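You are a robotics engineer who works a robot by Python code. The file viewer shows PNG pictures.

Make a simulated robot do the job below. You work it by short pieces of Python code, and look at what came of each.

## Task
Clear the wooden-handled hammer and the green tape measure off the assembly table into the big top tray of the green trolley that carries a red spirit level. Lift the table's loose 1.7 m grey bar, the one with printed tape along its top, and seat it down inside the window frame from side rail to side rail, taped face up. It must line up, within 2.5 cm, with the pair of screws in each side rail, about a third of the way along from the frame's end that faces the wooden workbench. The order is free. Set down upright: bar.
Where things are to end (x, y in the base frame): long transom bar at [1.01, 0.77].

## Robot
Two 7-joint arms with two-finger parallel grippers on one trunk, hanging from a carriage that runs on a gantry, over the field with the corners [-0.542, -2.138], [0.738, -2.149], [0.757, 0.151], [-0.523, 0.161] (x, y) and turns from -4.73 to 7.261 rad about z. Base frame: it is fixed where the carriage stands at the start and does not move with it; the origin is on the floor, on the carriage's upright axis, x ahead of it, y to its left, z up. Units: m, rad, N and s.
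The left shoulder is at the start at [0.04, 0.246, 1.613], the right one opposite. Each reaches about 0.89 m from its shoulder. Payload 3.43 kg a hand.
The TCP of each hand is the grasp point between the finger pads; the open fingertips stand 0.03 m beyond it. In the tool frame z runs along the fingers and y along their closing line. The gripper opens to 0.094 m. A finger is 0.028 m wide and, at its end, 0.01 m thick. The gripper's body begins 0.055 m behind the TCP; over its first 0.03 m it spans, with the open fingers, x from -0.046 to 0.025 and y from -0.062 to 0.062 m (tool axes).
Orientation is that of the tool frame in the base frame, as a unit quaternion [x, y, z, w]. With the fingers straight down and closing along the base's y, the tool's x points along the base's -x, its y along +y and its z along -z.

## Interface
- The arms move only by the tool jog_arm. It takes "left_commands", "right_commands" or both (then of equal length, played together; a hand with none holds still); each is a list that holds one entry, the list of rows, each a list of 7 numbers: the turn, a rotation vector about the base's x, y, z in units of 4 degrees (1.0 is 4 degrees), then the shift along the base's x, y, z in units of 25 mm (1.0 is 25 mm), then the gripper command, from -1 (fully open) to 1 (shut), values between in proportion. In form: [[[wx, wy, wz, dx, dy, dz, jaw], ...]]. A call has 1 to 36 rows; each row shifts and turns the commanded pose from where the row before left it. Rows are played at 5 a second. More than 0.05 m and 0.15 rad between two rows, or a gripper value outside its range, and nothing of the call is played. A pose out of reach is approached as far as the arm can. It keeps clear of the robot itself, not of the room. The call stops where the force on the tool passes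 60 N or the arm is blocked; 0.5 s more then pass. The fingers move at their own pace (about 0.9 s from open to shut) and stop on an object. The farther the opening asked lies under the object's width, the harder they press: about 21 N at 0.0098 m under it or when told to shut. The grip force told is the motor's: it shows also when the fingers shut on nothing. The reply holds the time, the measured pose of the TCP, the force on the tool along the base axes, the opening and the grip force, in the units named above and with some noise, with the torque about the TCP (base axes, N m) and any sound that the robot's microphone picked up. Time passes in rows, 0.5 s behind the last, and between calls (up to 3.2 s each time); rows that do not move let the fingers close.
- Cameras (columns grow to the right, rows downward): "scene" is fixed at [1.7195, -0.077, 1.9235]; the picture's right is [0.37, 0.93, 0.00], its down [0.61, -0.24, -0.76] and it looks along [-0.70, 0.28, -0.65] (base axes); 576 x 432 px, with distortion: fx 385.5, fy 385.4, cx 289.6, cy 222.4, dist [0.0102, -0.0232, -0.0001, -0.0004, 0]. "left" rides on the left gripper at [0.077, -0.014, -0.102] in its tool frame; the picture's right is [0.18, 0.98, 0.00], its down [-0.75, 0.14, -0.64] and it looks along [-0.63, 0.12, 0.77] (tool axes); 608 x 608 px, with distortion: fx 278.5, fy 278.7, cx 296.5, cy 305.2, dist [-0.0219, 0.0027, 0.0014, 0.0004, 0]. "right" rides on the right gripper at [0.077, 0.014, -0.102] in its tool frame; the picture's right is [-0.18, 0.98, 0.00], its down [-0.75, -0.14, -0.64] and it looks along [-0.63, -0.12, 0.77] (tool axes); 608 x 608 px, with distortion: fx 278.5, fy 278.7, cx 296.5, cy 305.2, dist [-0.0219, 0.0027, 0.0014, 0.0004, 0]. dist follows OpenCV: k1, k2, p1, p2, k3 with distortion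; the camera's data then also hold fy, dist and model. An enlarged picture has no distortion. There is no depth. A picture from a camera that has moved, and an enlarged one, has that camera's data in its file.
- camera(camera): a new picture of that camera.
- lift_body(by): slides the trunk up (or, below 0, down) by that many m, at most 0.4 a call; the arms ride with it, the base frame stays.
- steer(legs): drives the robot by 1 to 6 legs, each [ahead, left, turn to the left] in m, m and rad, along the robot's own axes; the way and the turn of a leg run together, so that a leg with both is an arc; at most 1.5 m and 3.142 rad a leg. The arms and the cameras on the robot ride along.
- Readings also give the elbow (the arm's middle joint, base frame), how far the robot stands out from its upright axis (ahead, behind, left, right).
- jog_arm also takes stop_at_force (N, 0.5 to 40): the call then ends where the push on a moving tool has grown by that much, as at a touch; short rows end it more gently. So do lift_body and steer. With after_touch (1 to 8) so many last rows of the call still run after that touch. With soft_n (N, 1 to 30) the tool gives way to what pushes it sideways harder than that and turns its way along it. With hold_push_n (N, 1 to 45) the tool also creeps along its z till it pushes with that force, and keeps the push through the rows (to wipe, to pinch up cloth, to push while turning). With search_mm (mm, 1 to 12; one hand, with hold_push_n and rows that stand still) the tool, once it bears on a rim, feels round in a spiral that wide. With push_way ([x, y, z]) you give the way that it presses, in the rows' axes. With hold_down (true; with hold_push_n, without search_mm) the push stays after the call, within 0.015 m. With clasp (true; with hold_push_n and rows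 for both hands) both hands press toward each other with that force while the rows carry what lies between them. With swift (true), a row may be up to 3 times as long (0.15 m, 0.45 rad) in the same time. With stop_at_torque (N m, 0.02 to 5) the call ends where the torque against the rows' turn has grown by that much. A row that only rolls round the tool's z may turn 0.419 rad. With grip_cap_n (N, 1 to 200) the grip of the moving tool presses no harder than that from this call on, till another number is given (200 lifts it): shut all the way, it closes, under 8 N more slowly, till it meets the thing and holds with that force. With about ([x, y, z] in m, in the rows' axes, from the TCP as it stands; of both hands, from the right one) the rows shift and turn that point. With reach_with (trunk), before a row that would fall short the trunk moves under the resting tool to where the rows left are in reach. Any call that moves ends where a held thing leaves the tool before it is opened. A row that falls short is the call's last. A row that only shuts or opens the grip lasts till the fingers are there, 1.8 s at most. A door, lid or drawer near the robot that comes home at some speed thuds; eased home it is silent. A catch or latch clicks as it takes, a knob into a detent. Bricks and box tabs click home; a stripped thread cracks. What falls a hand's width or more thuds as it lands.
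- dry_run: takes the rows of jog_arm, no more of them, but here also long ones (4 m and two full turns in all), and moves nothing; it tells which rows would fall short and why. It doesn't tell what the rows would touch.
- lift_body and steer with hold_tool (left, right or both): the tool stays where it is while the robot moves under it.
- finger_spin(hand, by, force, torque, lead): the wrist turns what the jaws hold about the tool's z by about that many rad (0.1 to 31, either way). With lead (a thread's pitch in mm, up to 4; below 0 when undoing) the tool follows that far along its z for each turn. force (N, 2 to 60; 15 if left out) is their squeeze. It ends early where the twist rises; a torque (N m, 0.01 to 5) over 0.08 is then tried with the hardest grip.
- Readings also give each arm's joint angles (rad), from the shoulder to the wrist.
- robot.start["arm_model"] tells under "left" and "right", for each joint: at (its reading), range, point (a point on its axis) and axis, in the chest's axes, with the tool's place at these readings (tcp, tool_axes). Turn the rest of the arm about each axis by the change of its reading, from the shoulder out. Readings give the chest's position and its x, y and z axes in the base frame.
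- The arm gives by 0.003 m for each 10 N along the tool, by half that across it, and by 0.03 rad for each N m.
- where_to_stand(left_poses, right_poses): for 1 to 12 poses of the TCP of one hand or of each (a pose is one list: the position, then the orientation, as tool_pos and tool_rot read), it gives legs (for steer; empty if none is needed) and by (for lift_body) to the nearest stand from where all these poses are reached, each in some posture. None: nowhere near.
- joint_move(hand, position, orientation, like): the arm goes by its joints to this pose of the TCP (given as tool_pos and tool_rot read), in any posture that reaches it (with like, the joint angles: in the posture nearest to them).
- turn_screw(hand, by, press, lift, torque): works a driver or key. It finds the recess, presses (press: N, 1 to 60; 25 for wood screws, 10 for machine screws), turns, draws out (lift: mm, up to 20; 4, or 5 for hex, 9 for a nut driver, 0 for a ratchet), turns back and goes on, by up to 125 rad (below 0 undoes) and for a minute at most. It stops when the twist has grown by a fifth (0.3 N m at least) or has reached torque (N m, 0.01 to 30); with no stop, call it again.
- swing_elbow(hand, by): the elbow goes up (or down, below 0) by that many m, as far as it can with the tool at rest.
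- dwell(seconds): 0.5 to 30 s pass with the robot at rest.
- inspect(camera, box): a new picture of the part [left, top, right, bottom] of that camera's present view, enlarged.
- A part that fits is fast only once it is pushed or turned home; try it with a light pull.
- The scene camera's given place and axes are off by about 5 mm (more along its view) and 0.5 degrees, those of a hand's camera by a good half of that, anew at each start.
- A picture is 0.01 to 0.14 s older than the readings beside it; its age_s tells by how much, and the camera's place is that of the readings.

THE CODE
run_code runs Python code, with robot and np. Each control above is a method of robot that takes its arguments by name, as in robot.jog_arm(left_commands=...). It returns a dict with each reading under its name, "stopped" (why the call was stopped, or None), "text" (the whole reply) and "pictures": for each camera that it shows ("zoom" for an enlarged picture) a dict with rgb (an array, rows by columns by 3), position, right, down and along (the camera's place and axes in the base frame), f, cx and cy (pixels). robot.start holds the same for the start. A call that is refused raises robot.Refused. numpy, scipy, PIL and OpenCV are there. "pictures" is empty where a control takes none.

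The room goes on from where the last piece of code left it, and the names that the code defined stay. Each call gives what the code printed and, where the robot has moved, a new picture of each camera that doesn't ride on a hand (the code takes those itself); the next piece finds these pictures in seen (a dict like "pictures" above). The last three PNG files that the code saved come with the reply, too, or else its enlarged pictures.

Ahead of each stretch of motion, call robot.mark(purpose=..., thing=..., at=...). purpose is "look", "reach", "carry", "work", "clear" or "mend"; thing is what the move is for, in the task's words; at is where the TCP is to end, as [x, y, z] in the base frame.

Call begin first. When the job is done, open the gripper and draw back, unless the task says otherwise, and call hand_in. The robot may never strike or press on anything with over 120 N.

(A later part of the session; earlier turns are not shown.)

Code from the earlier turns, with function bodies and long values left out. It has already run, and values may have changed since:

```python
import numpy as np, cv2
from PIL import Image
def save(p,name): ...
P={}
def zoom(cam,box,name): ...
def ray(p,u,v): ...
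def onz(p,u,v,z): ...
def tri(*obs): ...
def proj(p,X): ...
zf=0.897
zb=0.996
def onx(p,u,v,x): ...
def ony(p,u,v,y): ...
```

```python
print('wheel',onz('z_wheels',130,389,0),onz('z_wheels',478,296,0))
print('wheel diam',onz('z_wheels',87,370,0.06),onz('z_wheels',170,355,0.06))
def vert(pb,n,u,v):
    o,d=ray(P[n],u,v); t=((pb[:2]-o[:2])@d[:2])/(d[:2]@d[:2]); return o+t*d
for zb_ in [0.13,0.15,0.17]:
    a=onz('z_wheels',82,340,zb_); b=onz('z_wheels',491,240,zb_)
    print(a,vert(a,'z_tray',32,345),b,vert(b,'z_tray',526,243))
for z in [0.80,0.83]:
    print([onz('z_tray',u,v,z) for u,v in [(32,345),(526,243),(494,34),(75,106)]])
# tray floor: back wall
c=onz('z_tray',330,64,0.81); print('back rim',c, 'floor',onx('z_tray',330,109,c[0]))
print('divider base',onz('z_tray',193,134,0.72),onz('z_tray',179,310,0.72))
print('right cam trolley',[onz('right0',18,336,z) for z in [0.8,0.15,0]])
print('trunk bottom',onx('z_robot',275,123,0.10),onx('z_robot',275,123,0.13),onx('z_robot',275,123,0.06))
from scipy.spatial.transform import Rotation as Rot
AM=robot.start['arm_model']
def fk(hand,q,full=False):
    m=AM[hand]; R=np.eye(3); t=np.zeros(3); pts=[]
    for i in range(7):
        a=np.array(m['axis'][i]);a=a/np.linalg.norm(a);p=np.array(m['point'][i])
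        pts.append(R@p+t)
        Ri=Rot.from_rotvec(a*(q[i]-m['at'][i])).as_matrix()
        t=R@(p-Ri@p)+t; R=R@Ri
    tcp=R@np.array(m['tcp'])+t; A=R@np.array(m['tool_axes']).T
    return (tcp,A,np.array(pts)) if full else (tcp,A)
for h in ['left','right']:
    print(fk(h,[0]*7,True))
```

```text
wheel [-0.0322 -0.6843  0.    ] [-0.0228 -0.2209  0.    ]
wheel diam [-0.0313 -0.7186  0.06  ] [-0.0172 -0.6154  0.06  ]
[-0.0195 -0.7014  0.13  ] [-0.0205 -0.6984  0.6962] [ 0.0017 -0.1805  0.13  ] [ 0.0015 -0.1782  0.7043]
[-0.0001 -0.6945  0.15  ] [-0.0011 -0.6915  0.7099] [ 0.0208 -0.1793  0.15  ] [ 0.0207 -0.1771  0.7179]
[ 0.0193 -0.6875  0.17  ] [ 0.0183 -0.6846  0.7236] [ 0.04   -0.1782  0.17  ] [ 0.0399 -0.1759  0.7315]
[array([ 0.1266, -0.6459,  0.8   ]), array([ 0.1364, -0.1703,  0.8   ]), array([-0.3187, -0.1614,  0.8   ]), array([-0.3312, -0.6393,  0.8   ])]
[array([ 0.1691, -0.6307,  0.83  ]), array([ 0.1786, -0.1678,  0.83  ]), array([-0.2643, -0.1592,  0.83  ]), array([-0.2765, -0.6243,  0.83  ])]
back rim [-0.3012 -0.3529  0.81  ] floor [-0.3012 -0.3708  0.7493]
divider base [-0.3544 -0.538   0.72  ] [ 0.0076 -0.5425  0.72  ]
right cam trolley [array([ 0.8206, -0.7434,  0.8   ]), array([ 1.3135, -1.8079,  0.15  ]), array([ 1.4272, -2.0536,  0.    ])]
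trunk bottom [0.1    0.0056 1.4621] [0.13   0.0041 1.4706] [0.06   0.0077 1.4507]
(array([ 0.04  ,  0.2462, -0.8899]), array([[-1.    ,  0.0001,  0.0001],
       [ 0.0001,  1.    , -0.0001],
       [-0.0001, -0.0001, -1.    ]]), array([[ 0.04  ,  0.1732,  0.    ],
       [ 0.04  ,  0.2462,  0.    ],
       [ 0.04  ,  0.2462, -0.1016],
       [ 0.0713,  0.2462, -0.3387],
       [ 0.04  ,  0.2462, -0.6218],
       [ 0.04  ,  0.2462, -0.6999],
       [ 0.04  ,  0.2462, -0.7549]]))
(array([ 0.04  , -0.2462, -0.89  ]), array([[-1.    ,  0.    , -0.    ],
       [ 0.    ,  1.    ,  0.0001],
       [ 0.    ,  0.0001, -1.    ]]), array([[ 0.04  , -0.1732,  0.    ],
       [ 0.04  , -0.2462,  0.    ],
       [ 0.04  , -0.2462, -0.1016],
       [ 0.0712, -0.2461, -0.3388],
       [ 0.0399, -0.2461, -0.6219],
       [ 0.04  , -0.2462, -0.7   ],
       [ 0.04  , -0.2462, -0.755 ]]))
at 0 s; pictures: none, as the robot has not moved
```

```python
B0=np.array([0.7636,0.0246,0]); ang=np.radians(43.96); bu=np.array([np.cos(ang),np.sin(ang),0]); bn=np.array([np.sin(ang),-np.cos(ang),0])
def bc(X): return np.array([(X-B0)@bu,(X-B0)@bn,X[2]])
X,e=tri(('z_barend',134,250),('zr_barend',167,260)); print('bottom +x',bc(X),e)
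def onplane(n,u,v,p0,nn):
    o,d=ray(P[n],u,v); return o+d*((p0-o)@nn)/(d@nn)
s=bc(X)[0]
for u,v in [(232,199),(167,260),(175,345),(243,282),(250,313),(265,405),(190,362),(204,265),(216,362),(236,292),(187,335)]:
    print((u,v),bc(onplane('zr_barend',u,v,B0+s*bu,bu)))
for u,v in [(134,250),(128,207),(126,197),(124,187),(103,174),(118,155)]:
    print((u,v),bc(onplane('z_barend',u,v,B0+s*bu,bu)))
print('lip',[bc(onplane('zr_barend',u,v,B0,bu)) for u,v in [(152,351),(151,345),(79,419),(77,413)]])
print('screw tips',[bc(onplane('z_barmid',u,v,B0+0.04*bn,bn)) for u,v in [(379,317),(351,349)]])
print('screw roots',[bc(onplane('zr_far',u,v,B0,bn)) for u,v in [(417,196),(467,267)]])
zoom('right',[300,300,370,370],'zr_barend2')
zoom('scene',[205,245,265,290],'z_barend2')
```

```text
bottom +x [0.0442 0.0373 0.897 ] [0.0, 0.0]
(232, 199) [ 0.0442 -0.0001  0.8972]
(167, 260) [0.0442 0.0372 0.897 ]
(175, 345) [0.0442 0.0378 0.9402]
(243, 282) [0.0442 0.0011 0.9391]
(250, 313) [0.0442 0.0003 0.9545]
(265, 405) [0.0442 0.0004 0.9941]
(190, 362) [0.0442 0.0312 0.9531]
(204, 265) [0.0442 0.0183 0.916 ]
(216, 362) [0.0442 0.0189 0.9624]
(236, 292) [0.0442 0.005  0.9407]
(187, 335) [0.0442 0.0312 0.9405]
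(134, 250) [0.0442 0.0373 0.8969]
(128, 207) [0.0442 0.0358 0.9415]
(126, 197) [0.0442 0.0361 0.9523]
(124, 187) [0.0442 0.0364 0.9629]
(103, 174) [0.0442 0.0558 0.9953]
(118, 155) [0.0442 0.0369 0.9958]
lip [array([0.    , 0.001 , 0.9948]), array([0.    , 0.0012, 0.9922]), array([0.    , 0.0374, 0.9958]), array([-0.    ,  0.0384,  0.9927])]
screw tips [array([0.9795, 0.04  , 0.967 ]), array([0.9789, 0.04  , 0.922 ])]
screw roots [array([1.0478, 0.    , 0.8965]), array([ 1.0392, -0.    ,  0.9482])]
zr_barend2 (608, 608, 3) {'position': array([0.4552, 0.0458, 1.2819]), 'right': array([0.1847, 0.9828, 0.0005]), 'down': array([ 0.7527, -0.1417,  0.6429]), 'along': array([ 0.6318, -0.1184, -0.766 ]), 'f': 2415.9, 'cx': -30.7, 'cy': 45.3, 'age_s': 0.037}
z_barend2 (435, 576, 3) {'position': array([ 1.7195, -0.077 ,  1.9235]), 'right': array([0.3657, 0.9307, 0.    ]), 'down': array([ 0.6084, -0.239 , -0.7568]), 'along': array([-0.7044,  0.2767, -0.6536]), 'f': 3704.8, 'cx': 812.3, 'cy': -216.1, 'age_s': 0.021}
at 0 s; pictures: zr_barend2.png, z_barend2.png
```

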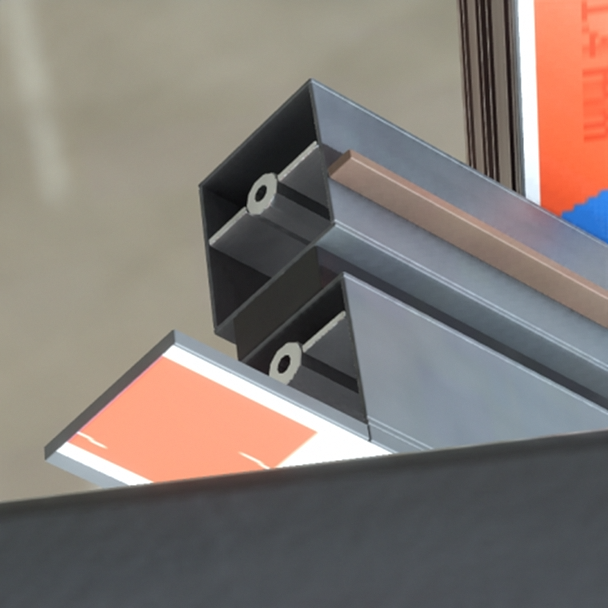

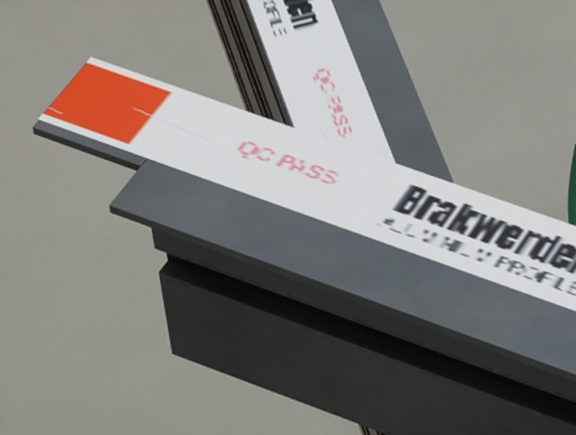

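```python
S={'r':robot.start}
def show(r,keys=None):
    S['r']=r
    print('stopped:',r['stopped'],'t',r.get('t'))
    for k in r:
        if k in('text','pictures','stopped','t','chest axes','arm_model'): continue
        print(' ',k,r[k])
def pose(h):
    r=S['r']; return np.array(r[h+'_tool_pos']),Rot.from_quat(r[h+'_tool_rot'])
def leg_to(x,y,th):
    x0,y0,t0=S['r']['robot x, y, heading']; d=th-t0
    c,s=np.cos(t0),np.sin(t0); v=np.array([[c,s],[-s,c]])@np.array([x-x0,y-y0])
    if abs(d)>1e-4:
        V=np.array([[np.sin(d),-(1-np.cos(d))],[1-np.cos(d),np.sin(d)]])/d; v=np.linalg.solve(V,v)
    return [float(v[0]),float(v[1]),float(d)]
def snap(c,name,scale=1.6):
    p=robot.camera(camera=c)['pictures'][c]; P[name]=p
    im=Image.fromarray(p['rgb']); 
    if scale!=1: im=im.resize((int(im.width*scale),int(im.height*scale)),Image.LANCZOS)
    im.save(name+'.png'); return p
RD=Rot.from_quat([0,1,0,0])
def down(yaw_deg): return Rot.from_euler('z',yaw_deg,degrees=True)*RD
leg=leg_to(0.09,0.135,np.radians(28)); print(leg)
robot.mark(purpose='reach',thing='wooden-handled hammer and green tape measure',at=[0.485,0.375,0.83])
show(robot.steer(legs=[leg]))
snap('left','l1',2);snap('right','r1',2)
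```

```text
[0.12033313244932155, 0.10927518610930786, 0.4866921905584123]
stopped: None t 2.0
  left_tool_pos [0.1786, 0.5165, 1.1506]
  left_tool_rot [-0.237, 0.972, 0.0, 0.0]
  left_ft_force [0.3, -0.4, -0.4]
  left_ft_torque [-0.03, 0.01, -0.02]
  left_grip_width 0.0939
  left_grip_force 0.1
  left_joint angles [-0.524, 0.035, 0.07, 2.274, 0.342, -1.766, -0.379]
  left_elbow [-0.1204, 0.3185, 1.3028]
  right_tool_pos [0.5494, 0.4063, 1.1792]
  right_tool_rot [-0.237, 0.971, 0.0, 0.0]
  right_ft_force [-0.2, -0.4, 0.5]
  right_ft_torque [0.01, -0.01, 0.05]
  right_grip_width 0.0941
  right_grip_force 0.1
  right_joint angles [0.492, -0.265, -0.407, 1.18, -0.15, -1.737, 0.628]
  right_elbow [0.3496, 0.1033, 1.3417]
  trunk travel left (down, up) [-0.766, 0.015]
  robot x, y, heading [0.0909, 0.1338, 0.477]
  stands out [0.587, 0.165, 0.362, 0.316]
  chest position [0.0912, 0.1341, 1.6122]
at 2 s; pictures: scene, l1.png, r1.png
```

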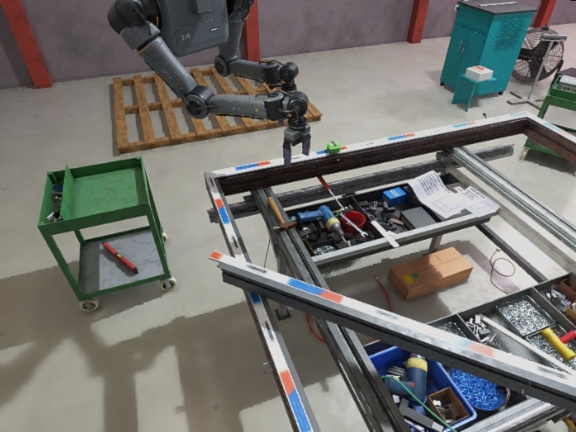

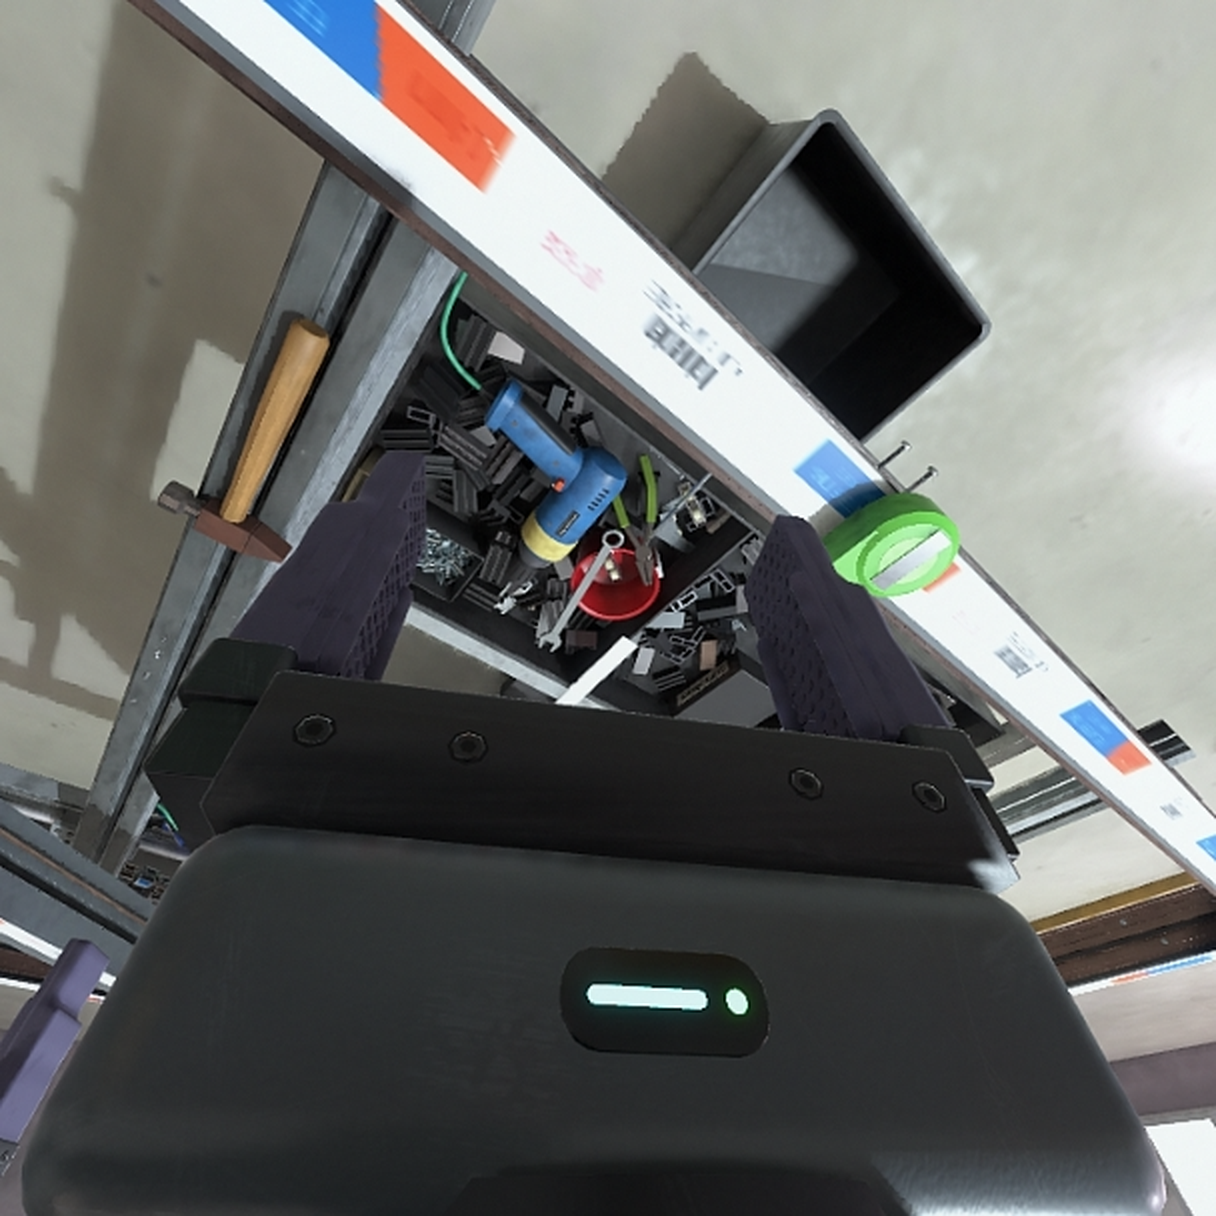

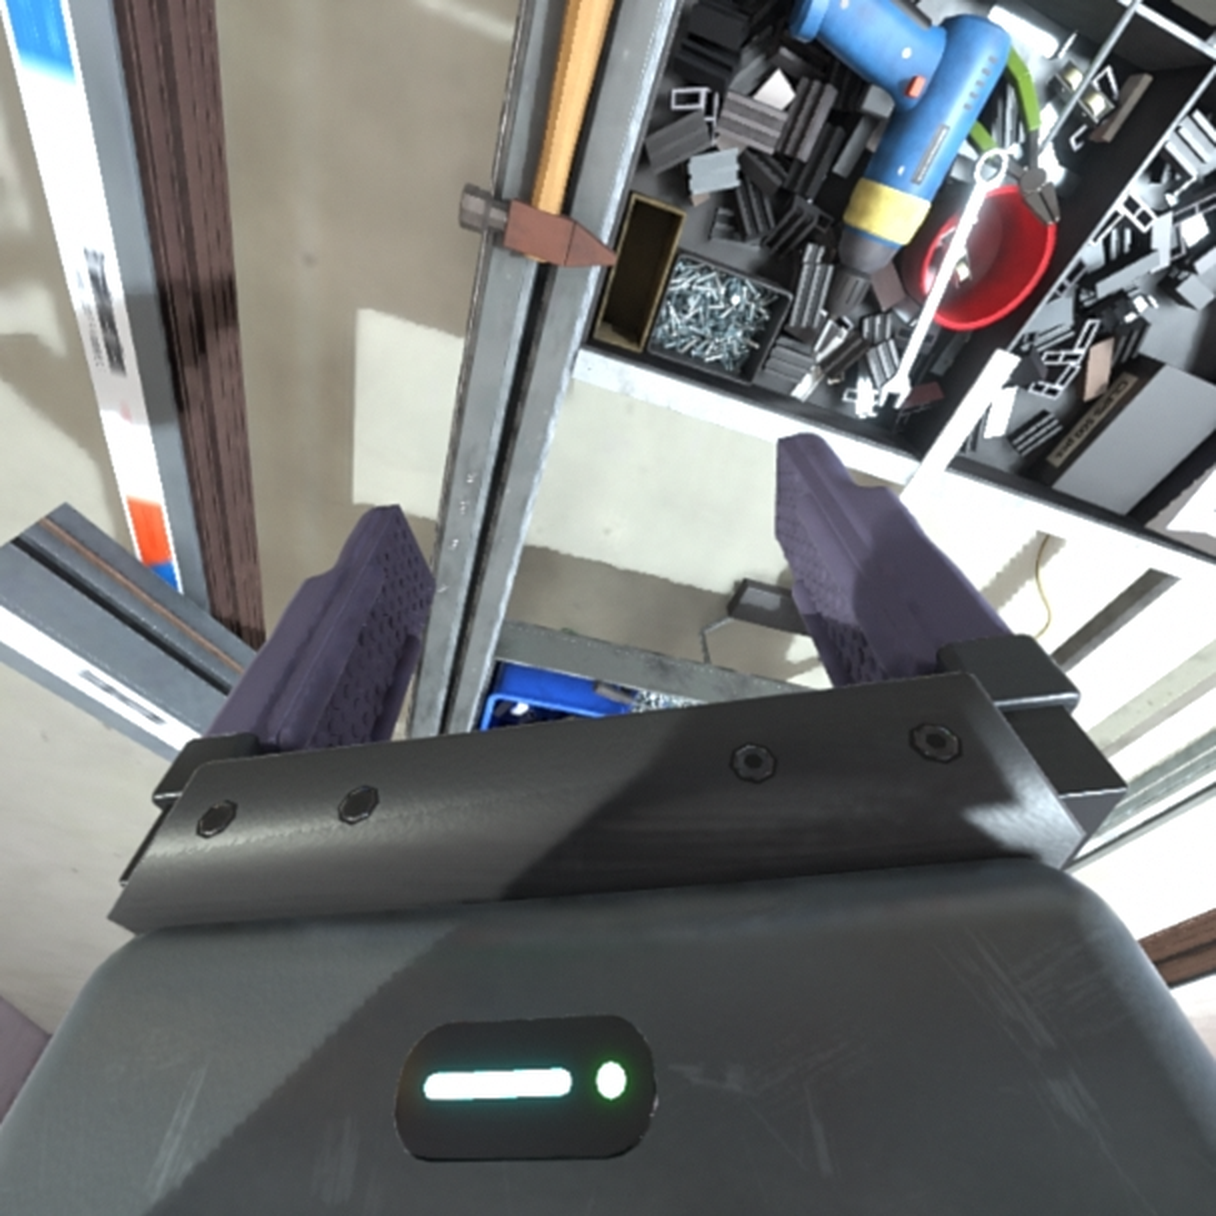

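```python
zoom('left',[385,205,495,315],'zl_tape1')
zoom('left',[520,420,608,508],'zl_far1')
def topview(n,z,x0,x1,y0,y1,res,name,step=0.02):
    # picture: x to the right, y up
    p=P[n]; xs=np.arange(x0,x1,res); ys=np.arange(y1,y0,-res)
    X,Y=np.meshgrid(xs,ys); pts=np.stack([X,Y,np.full_like(X,z)],-1)
    uv=proj(p,pts); ok=((pts-p['position'])@p['along'])>0.02
    im=cv2.remap(p['rgb'],np.where(ok,uv[0],-9).astype(np.float32),np.where(ok,uv[1],-9).astype(np.float32),cv2.INTER_CUBIC)
    ov=im.copy()
    for x in np.arange(np.ceil(x0/step)*step,x1,step):
        c=int(round((x-x0)/res)); cv2.line(ov,(c,0),(c,im.shape[0]),(255,0,255),1); cv2.putText(im,'%.2f'%x,(c+2,12),0,0.4,(255,0,0),1);cv2.putText(ov,'%.2f'%x,(c+2,12),0,0.4,(255,0,0),1)
    for y in np.arange(np.ceil(y0/step)*step,y1,step):
        c=int(round((y1-y)/res)); cv2.line(ov,(0,c),(im.shape[1],c),(255,0,255),1); cv2.putText(im,'%.2f'%y,(2,c-2),0,0.4,(255,0,0),1);cv2.putText(ov,'%.2f'%y,(2,c-2),0,0.4,(255,0,0),1)
    im=cv2.addWeighted(im,0.65,ov,0.35,0); Image.fromarray(im).save(name+'.png'); return im
print('head corner',tri(('zr_hammer',441,193),('r1',512/2,200/2)),tri(('zr_hammer',422,247),('r1',503/2,247/2)))
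print('peen',tri(('zr_hammer',562,191),('r1',616/2,259/2),('l1',290/2,552/2),('zl_corner',380,510)))
print('handle end',tri(('zl_corner',381,346),('l1',314/2,327/2),('z_hammer',207,138)))
topview('r1',0.815,0.36,0.6,0.29,0.46,0.0003,'tv')
```

```text
zl_tape1 (608, 608, 3) {'position': array([0.1165, 0.4676, 1.2531]), 'right': array([-0.6149,  0.7886, -0.0003]), 'down': array([0.6046, 0.4717, 0.6418]), 'along': array([ 0.5063,  0.3945, -0.7669]), 'f': 1504.9, 'cx': -479.1, 'cy': 552.5, 'age_s': 0.036}
zl_far1 (608, 608, 3) {'position': array([0.1165, 0.4676, 1.2531]), 'right': array([-0.6149,  0.7886, -0.0003]), 'down': array([0.6046, 0.4717, 0.6418]), 'along': array([ 0.5063,  0.3945, -0.7669]), 'f': 1805.3, 'cx': -1469.5, 'cy': -745.9, 'age_s': 0.036}
head corner (array([0.5137, 0.3399, 0.8343]), [0.0004, 0.0004]) (array([0.5413, 0.3392, 0.8319]), [0.0007, 0.0007])
peen (array([0.5274, 0.4194, 0.82  ]), [0.0037, 0.0029, 0.0053, 0.0034])
handle end (array([0.3216, 0.3672, 0.8129]), [0.0031, 0.0018, 0.0025])
at 2 s; pictures: zl_tape1.png, zl_far1.png, tv.png
```

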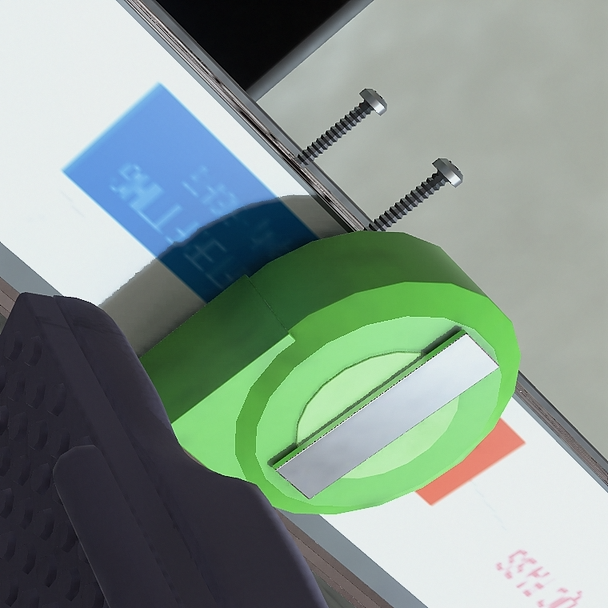

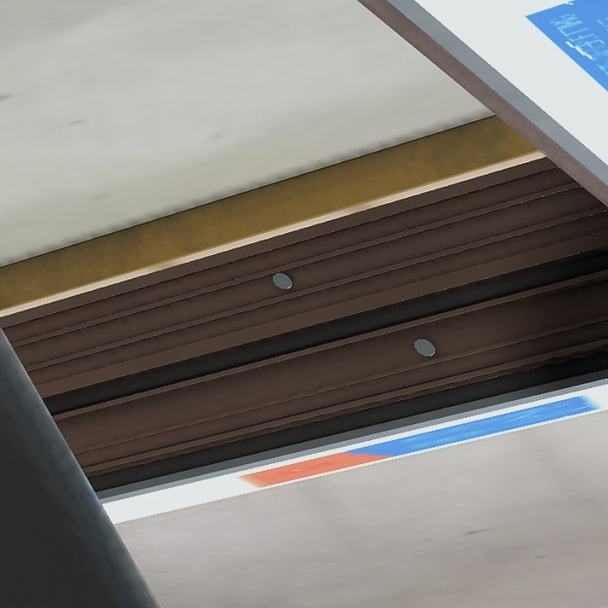

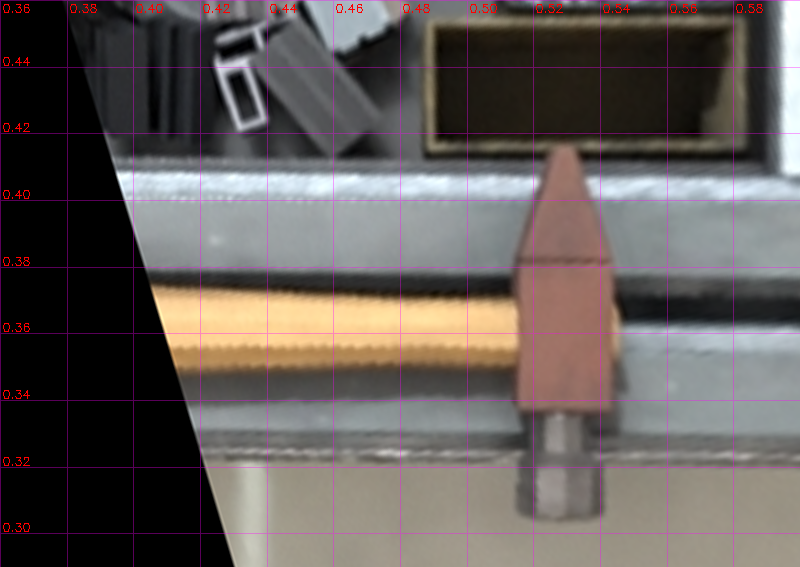

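```python
for a,b in [((242,160),(464,334)),((259,157),(499,366)),((268,190),(277,469)),((286,186),(310,499))]:
    print('clip',tri(('z_tape',)+a,('zl_tape1',)+b))
print('blue',tri(('z_tape',151,222),('zl_tape1',162,82)),tri(('z_tape',164,239),('zl_tape1',63,172)))
print('orange',tri(('z_tape',333,188),('zl_tape1',525,442)),tri(('z_tape',347,203),('zl_tape1',432,506)))
print('screw heads',onz('zl_tape1',373,101,0.820),onz('zl_tape1',448,172,0.866))
topview('zl_tape1',0.933,0.09,0.23,0.70,0.84,0.00025,'tv',0.01)

def smooth(n):
    t=np.linspace(0,1,n+1); return 0.5*(t-np.sin(2*np.pi*t)/(2*np.pi))+0.5*(3*t**2-2*t**3) if n>3 else t
def bez(pts,s):
    pts=[np.array(p,float) for p in pts]
    while len(pts)>1: pts=[a+(b-a)*s for a,b in zip(pts[:-1],pts[1:])]
    return pts[0]
def rows_to(h,pos,R=None,jaw=-1,n=10,via=(),start=None,rot_end=1.0):
    p0,R0=start if start else pose(h)
    w=np.zeros(3) if R is None else (R*R0.inv()).as_rotvec()
    ss=smooth(n); pts=[bez([p0,*via,pos],s) for s in ss]; rs=np.clip(ss/rot_end,0,1)
    return [[*map(float,w*(rs[i+1]-rs[i])/np.radians(4)),*map(float,(pts[i+1]-pts[i])/0.025),float(jaw)] for i in range(n)]
def still(n,jaw): return [[0,0,0,0,0,0,float(jaw)] for _ in range(n)]
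def chk(rows):
    a=np.array(rows); return len(rows),round(np.linalg.norm(a[:,3:6],axis=1).max()*0.025,4),round(np.linalg.norm(a[:,:3],axis=1).max()*np.radians(4),4)
def jw(w): return 1-2*w/0.094
print(robot.where_to_stand(left_poses=[[0.165,0.775,0.935,*down(0).as_quat()]],right_poses=[[0.485,0.362,0.83,*down(0).as_quat()]])['text'])
```

```text
clip (array([0.1289, 0.775 , 0.9315]), [0.0006, 0.0006])
clip (array([0.1286, 0.7915, 0.9308]), [0.0007, 0.0007])
clip (array([0.1822, 0.774 , 0.9312]), [0.0001, 0.0001])
clip (array([0.1827, 0.7904, 0.9315]), [0.0004, 0.0004])
blue (array([0.1372, 0.6858, 0.8936]), [0.0014, 0.0014]) (array([0.1676, 0.6847, 0.8942]), [0.0009, 0.0009])
orange (array([0.1394, 0.8622, 0.8915]), [0.0007, 0.0007]) (array([0.1693, 0.8603, 0.8932]), [0.0004, 0.0004])
screw heads [0.106  0.7833 0.82  ] [0.1059 0.7846 0.866 ]
legs: [[0.0243, 0.0132, 0.0]]
by: -0.3
at 2 s; pictures: scene, tv.png
```

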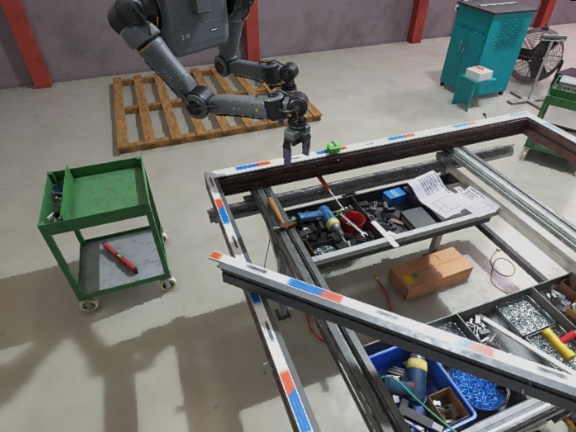

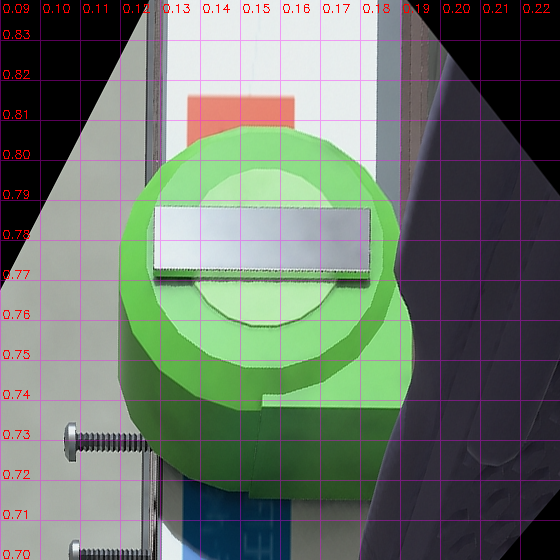

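```python
from scipy.optimize import least_squares
def ik(h,pos,R,base,q0=None,margin=0.0):
    x,y,th,z=base; Rb=Rot.from_euler('z',th)
    p=Rb.inv().apply(np.array(pos)-[x,y,z]); A=(Rb.inv()*R).as_matrix()
    rg=np.array(AM[h]['range']); lo,hi=rg[:,0]+margin,rg[:,1]-margin
    q0=np.clip(np.array(q0 if q0 is not None else S['r'][h+'_joint angles']),lo+1e-3,hi-1e-3)
    def f(q):
        t,B=fk(h,q); return np.r_[(t-p),0.3*Rot.from_matrix(B@A.T).as_rotvec(),0.001*(q-q0)]
    s=least_squares(f,q0,bounds=(lo,hi)); pts=fk(h,s.x,True)[2]
    return s.x.round(2),round(float(np.linalg.norm(s.fun[:6])),4),(Rb.apply(pts[3])+[x,y,z]).round(3)
for z in [1.45,1.41,1.37,1.33]:
    b=(0.091,0.134,0.477,z)
    print(z,ik('right',[0.485,0.362,0.828],down(0),b,margin=0.08),ik('right',[0.485,0.362,0.92],down(0),b,margin=0.08),ik('left',[0.158,0.782,0.93],down(0),b,margin=0.08),ik('left',[0.158,0.782,1.03],down(0),b,margin=0.08),sep='\n  ')
```

```text
1.45
  (array([ 0.31, -0.23, -0.52,  0.91,  0.13, -1.29,  0.92]), 0.0, array([0.309, 0.073, 1.148]))
  (array([ 0.26, -0.17, -0.57,  1.28,  0.11, -1.58,  0.96]), 0.0, array([0.304, 0.05 , 1.137]))
  (array([ 0.09,  0.08,  0.77,  1.54, -0.05, -1.66, -1.19]), 0.0, array([0.038, 0.44 , 1.118]))
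  (array([ 0.12,  0.11,  0.75,  1.77,  0.  , -1.93, -1.23]), 0.0016, array([0.042, 0.452, 1.121]))
1.41
  (array([ 0.28, -0.2 , -0.55,  1.09,  0.12, -1.43,  0.93]), 0.0, array([0.304, 0.059, 1.101]))
  (array([ 0.26, -0.16, -0.57,  1.39,  0.09, -1.7 ,  0.98]), 0.0, array([0.306, 0.048, 1.096]))
  (array([ 0.09,  0.09,  0.74,  1.64,  0.03, -1.77, -1.25]), 0.0, array([0.037, 0.443, 1.078]))
  (array([ 0.12,  0.11,  0.75,  1.83,  0.  , -1.93, -1.23]), 0.0281, array([0.042, 0.452, 1.081]))
1.37
  (array([ 0.26, -0.17, -0.57,  1.24,  0.11, -1.55,  0.95]), 0.0, array([0.303, 0.051, 1.057]))
  (array([ 0.27, -0.16, -0.57,  1.49,  0.07, -1.8 ,  1.  ]), 0.0, array([0.309, 0.05 , 1.058]))
  (array([ 0.09,  0.12,  0.71,  1.73,  0.1 , -1.88, -1.29]), 0.0, array([0.034, 0.451, 1.04 ]))
  (array([ 0.12,  0.11,  0.75,  1.9 ,  0.  , -1.93, -1.23]), 0.0541, array([0.042, 0.452, 1.041]))
1.33
  (array([ 0.26, -0.16, -0.57,  1.36,  0.09, -1.66,  0.98]), 0.0, array([0.305, 0.048, 1.016]))
  (array([ 0.29, -0.17, -0.57,  1.57,  0.05, -1.91,  1.02]), 0.0, array([0.313, 0.056, 1.021]))
  (array([ 0.12,  0.11,  0.75,  1.8 ,  0.  , -1.93, -1.23]), 0.0149, array([0.042, 0.452, 1.001]))
  (array([ 0.12,  0.12,  0.75,  1.96, -0.  , -1.93, -1.23]), 0.0797, array([0.043, 0.454, 1.001]))
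at 2 s; pictures: none, as the robot has not moved
```

```python
L=rows_to('left',[0.158,0.782,1.165],down(0),-1,10)
Rr=rows_to('right',[0.487,0.362,1.085],down(0),jw(0.06),10)
print(chk(L),chk(Rr))
d=robot.dry_run(left_commands=[L],right_commands=[Rr]); print(d['text'])
```

```text
(10, np.float64(0.0455), np.float64(0.0817)) (10, np.float64(0.0207), np.float64(0.0818))
every row is in reach
at 2 s; pictures: scene
```

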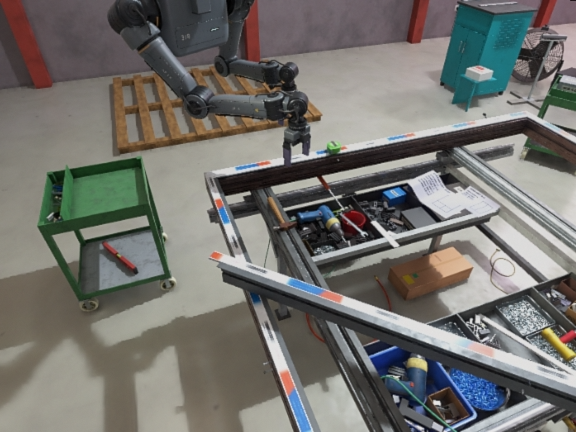

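```python
robot.mark(purpose='reach',thing='green tape measure and wooden-handled hammer',at=[0.158,0.782,0.93])
show(robot.jog_arm(left_commands=[L],right_commands=[Rr]))
snap('right','r2',2);snap('left','l2',2)
P['zl2']=robot.inspect(camera='left',box=[200,80,440,320])['pictures']['zoom']
if S['r']['stopped'] is None:
    show(robot.lift_body(by=-0.175))
    snap('left','l3',2);snap('right','r3',2)
```

```text
stopped: stopped in row 5 (right hand): the arm was blocked (arm near the robot's body); the commanded pose is now the measured one t 3.8
  left_tool_pos [0.1741, 0.5677, 1.1521]
  left_tool_rot [-0.192, 0.981, -0.001, 0.001]
  left_ft_force [0.2, -0.6, 0.8]
  left_ft_torque [-0.02, 0.01, -0.03]
  left_grip_width 0.0939
  left_grip_force 0.0
  left_joint angles [-0.412, -0.028, 0.244, 2.206, 0.325, -1.812, -0.646]
  left_elbow [-0.0809, 0.3172, 1.2906]
  right_tool_pos [0.5392, 0.3972, 1.1609]
  right_tool_rot [-0.191, 0.981, -0.002, -0.001]
  right_ft_force [0.4, 0.1, -0.3]
  right_ft_torque [-0.01, -0.02, -0.02]
  right_grip_width 0.0602
  right_grip_force 0.0
  right_joint angles [0.45, -0.253, -0.377, 1.196, -0.36, -1.716, 0.897]
  right_elbow [0.3445, 0.0969, 1.3328]
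  left joints allow a turn about the tool's z of [1.571, 0.0]
  right joints allow a turn about the tool's z of [2.618, -4.887]
  trunk travel left (down, up) [-0.766, 0.015]
  robot x, y, heading [0.0911, 0.1342, 0.479]
  stands out [0.573, 0.136, 0.411, 0.316]
  chest position [0.0914, 0.1346, 1.6121]
  stops so far 1
  stopped in row 5 (right hand) the arm was blocked (arm near the robot's body); the commanded pose is now the measured one
at 4 s; pictures: scene, r2.png, l2.png
```

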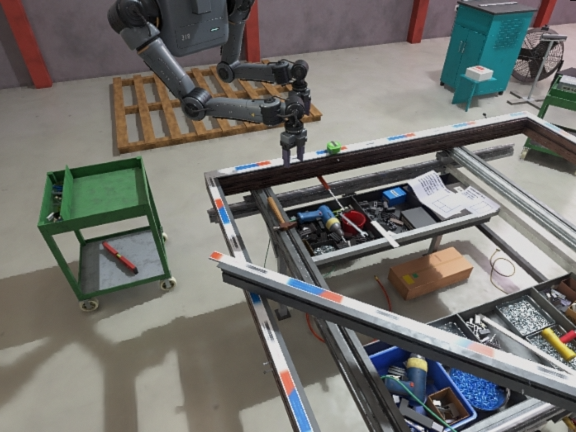

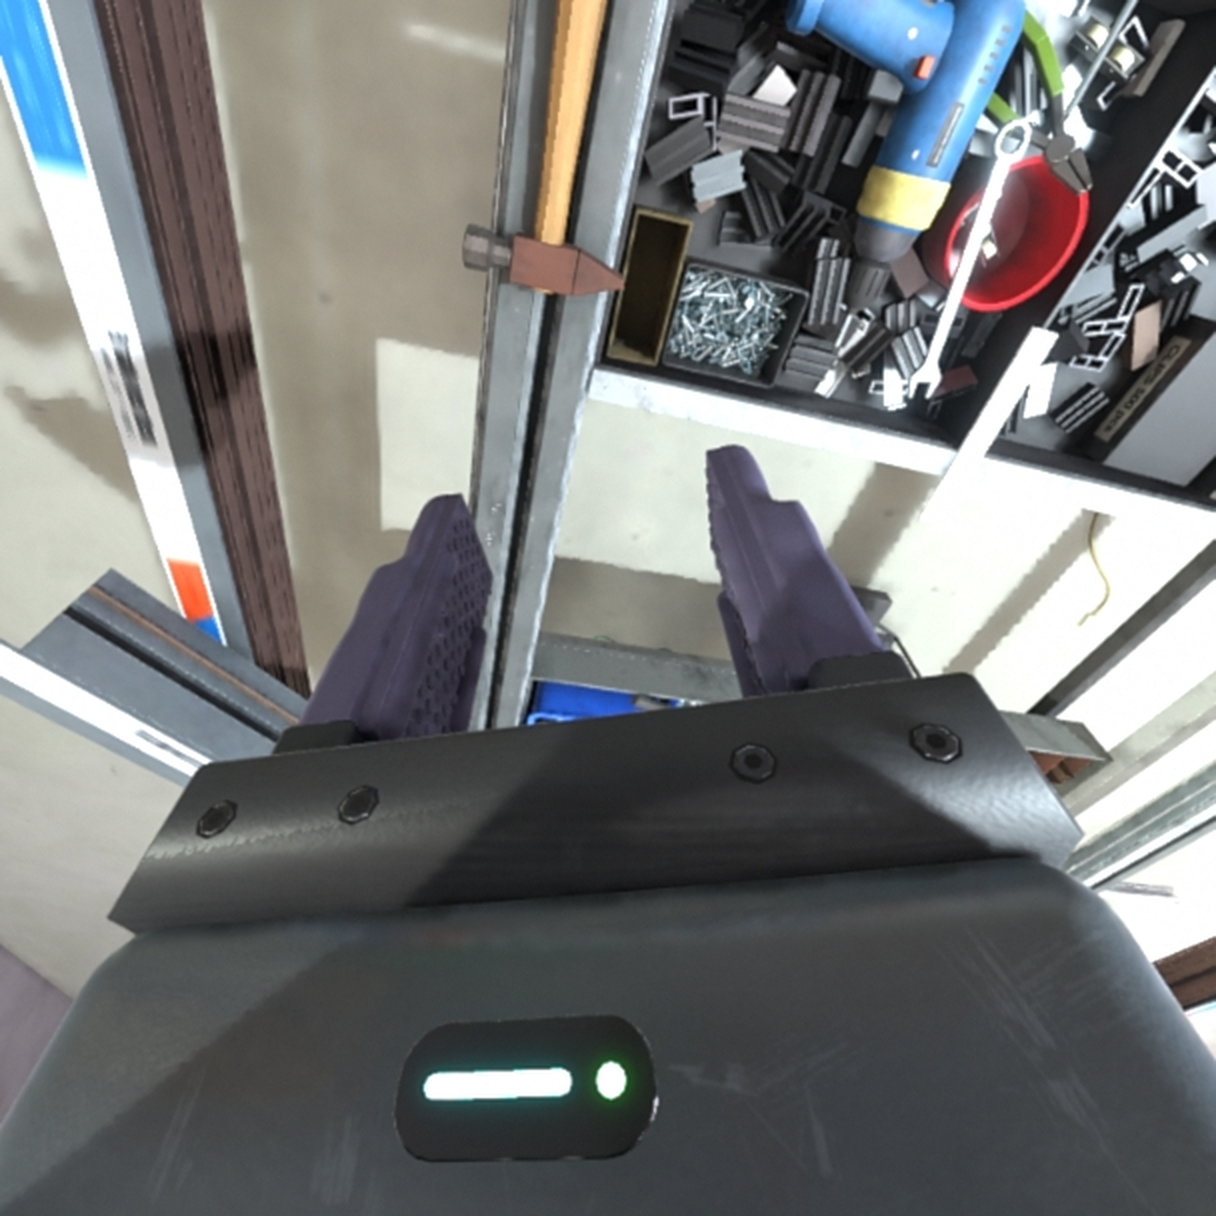

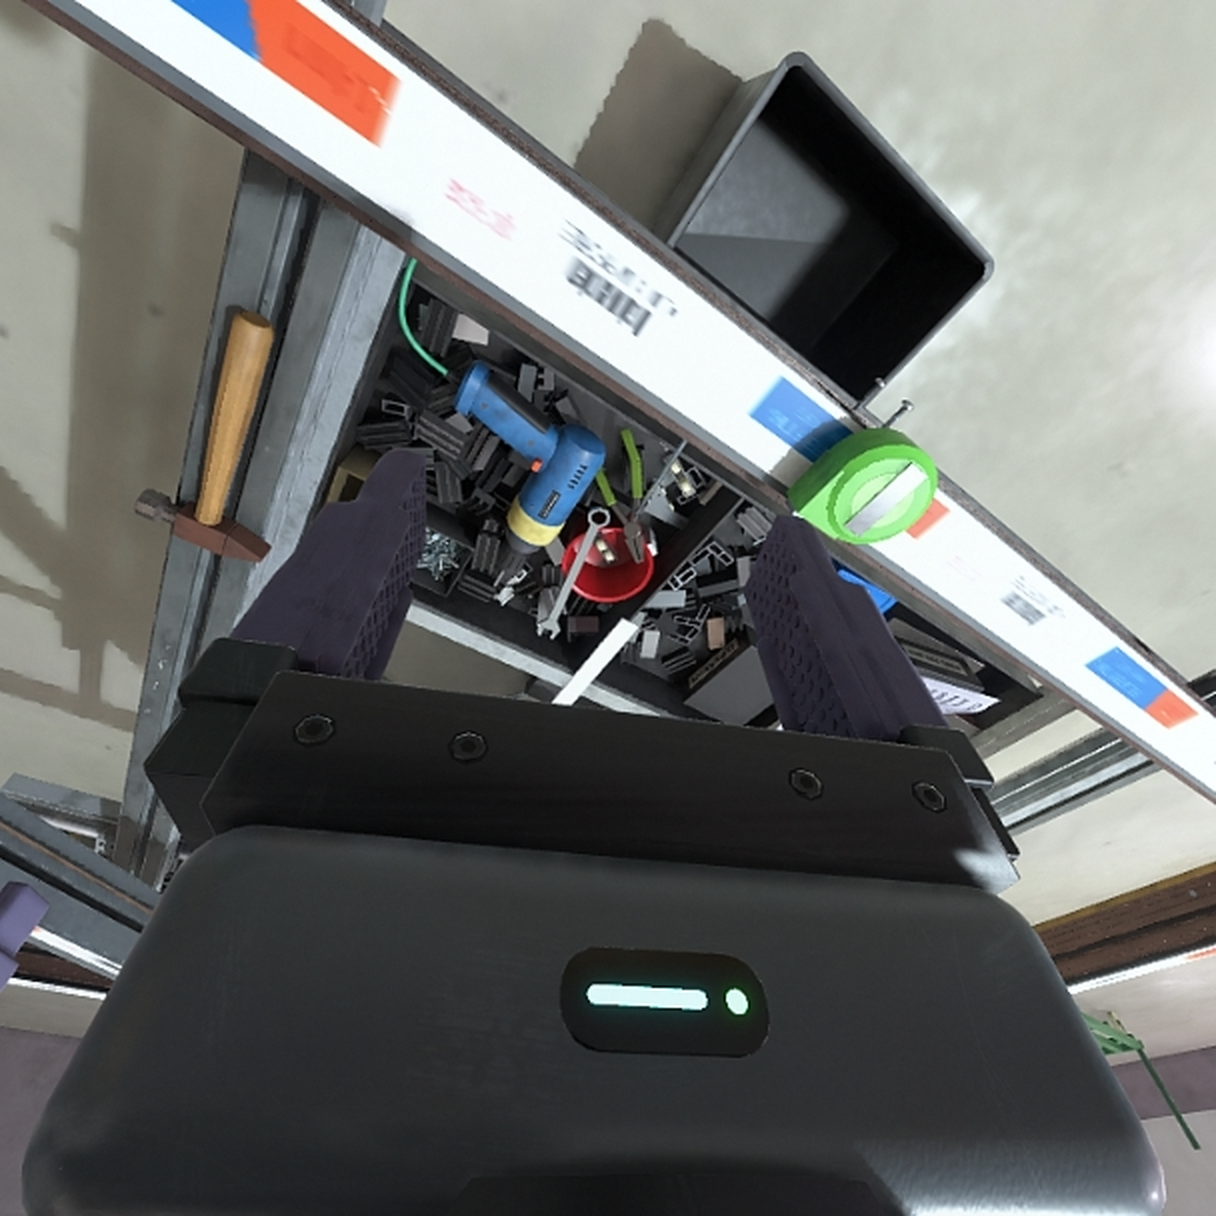

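```python
b=(0.091,0.134,np.radians(56),1.435)
print(ik('right',[0.485,0.362,0.828],down(0),b,margin=0.08),ik('right',[0.485,0.362,1.0],down(0),b,margin=0.08),ik('left',[0.158,0.782,0.93],down(0),b,margin=0.08),ik('left',[0.158,0.782,1.03],down(0),b,margin=0.08),sep='\n  ')
robot.mark(purpose='reach',thing='wooden-handled hammer and green tape measure',at=[0.487,0.362,0.83])
show(robot.steer(legs=[[0,0,float(np.radians(56)-0.479)]],hold_tool='both'))
L=rows_to('left',[0.158,0.782,1.165],down(0),-1,9)
Rr=rows_to('right',[0.487,0.362,1.085],down(0),jw(0.06),9)
print(chk(L),chk(Rr))
d=robot.dry_run(left_commands=[L],right_commands=[Rr]); print(d['text'])
if S['r']['stopped'] is None and 'every row' in d['text']:
    robot.mark(purpose='reach',thing='green tape measure and wooden-handled hammer',at=[0.158,0.782,0.93])
    show(robot.jog_arm(left_commands=[L],right_commands=[Rr]))
    snap('right','r3',2);snap('left','l3',2)
```

```text
(array([-0.04,  0.01, -0.12,  1.48, -0.07, -1.44,  1.17]), 0.0, array([0.329, 0.044, 1.095]))
  (array([-0.03, -0.05, -0.06,  1.95, -0.16, -1.92,  1.18]), 0.0, array([0.313, 0.058, 1.096]))
  (array([ 0.45,  0.05,  0.11,  1.14, -0.03, -1.59, -1.06]), 0.0, array([-0.01 ,  0.462,  1.144]))
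  (array([ 0.47,  0.05,  0.11,  1.38, -0.02, -1.86, -1.08]), 0.0, array([-0.006,  0.467,  1.148]))
stopped: None t 5.1
  left_tool_pos [0.1748, 0.5678, 1.1527]
  left_tool_rot [-0.19, 0.982, -0.002, 0.0]
  left_ft_force [-0.2, -0.1, -0.9]
  left_ft_torque [-0.02, 0.02, -0.02]
  left_grip_width 0.0939
  left_grip_force 0.0
  left_joint angles [-0.36, 0.014, 0.161, 2.168, 0.29, -1.826, -0.597]
  left_elbow [-0.0868, 0.3288, 1.2852]
  right_tool_pos [0.5386, 0.3969, 1.1607]
  right_tool_rot [-0.192, 0.981, -0.002, -0.001]
  right_ft_force [-0.6, -0.2, -0.4]
  right_ft_torque [0.01, 0.0, 0.03]
  right_grip_width 0.0602
  right_grip_force 0.1
  right_joint angles [0.403, -0.211, -0.321, 1.288, -0.353, -1.747, 0.89]
  right_elbow [0.3437, 0.0969, 1.3216]
  trunk travel left (down, up) [-0.766, 0.015]
  robot x, y, heading [0.0895, 0.1333, 0.552]
  stands out [0.573, 0.117, 0.389, 0.314]
  chest position [0.0915, 0.1344, 1.6121]
  stops so far 1
  cut short leg 1
(9, np.float64(0.0415), np.float64(0.0738)) (9, np.float64(0.0189), np.float64(0.0746))
every row is in reach
stopped: None t 7.3
  left_tool_pos [0.158, 0.7833, 1.1648]
  left_tool_rot [-0.003, 1.0, 0.0, 0.002]
  left_ft_force [0.8, -0.6, 0.2]
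  left_ft_torque [0.01, 0.01, 0.02]
  left_grip_width 0.0939
  left_grip_force 0.0
  left_joint angles [0.134, 0.127, 0.604, 1.667, 0.11, -1.85, -1.269]
  left_elbow [0.0243, 0.4509, 1.2885]
  right_tool_pos [0.487, 0.3614, 1.0842]
  right_tool_rot [0.002, 1.0, 0.0, 0.003]
  right_ft_force [0.4, 0.2, -0.8]
  right_ft_torque [-0.02, 0.04, -0.02]
  right_grip_width 0.0602
  right_grip_force 0.1
  right_joint angles [0.225, -0.119, -0.475, 1.353, -0.148, -1.606, 1.192]
  right_elbow [0.3132, 0.0467, 1.2928]
  left joints allow a turn about the tool's z of [2.618, -0.698]
  right joints allow a turn about the tool's z of [1.92, -6.283]
  trunk travel left (down, up) [-0.766, 0.015]
  robot x, y, heading [0.0895, 0.1333, 0.552]
  stands out [0.51, 0.094, 0.578, 0.31]
  chest position [0.0914, 0.1345, 1.6121]
  stops so far 1
at 7 s; pictures: scene, r3.png, l3.png
```

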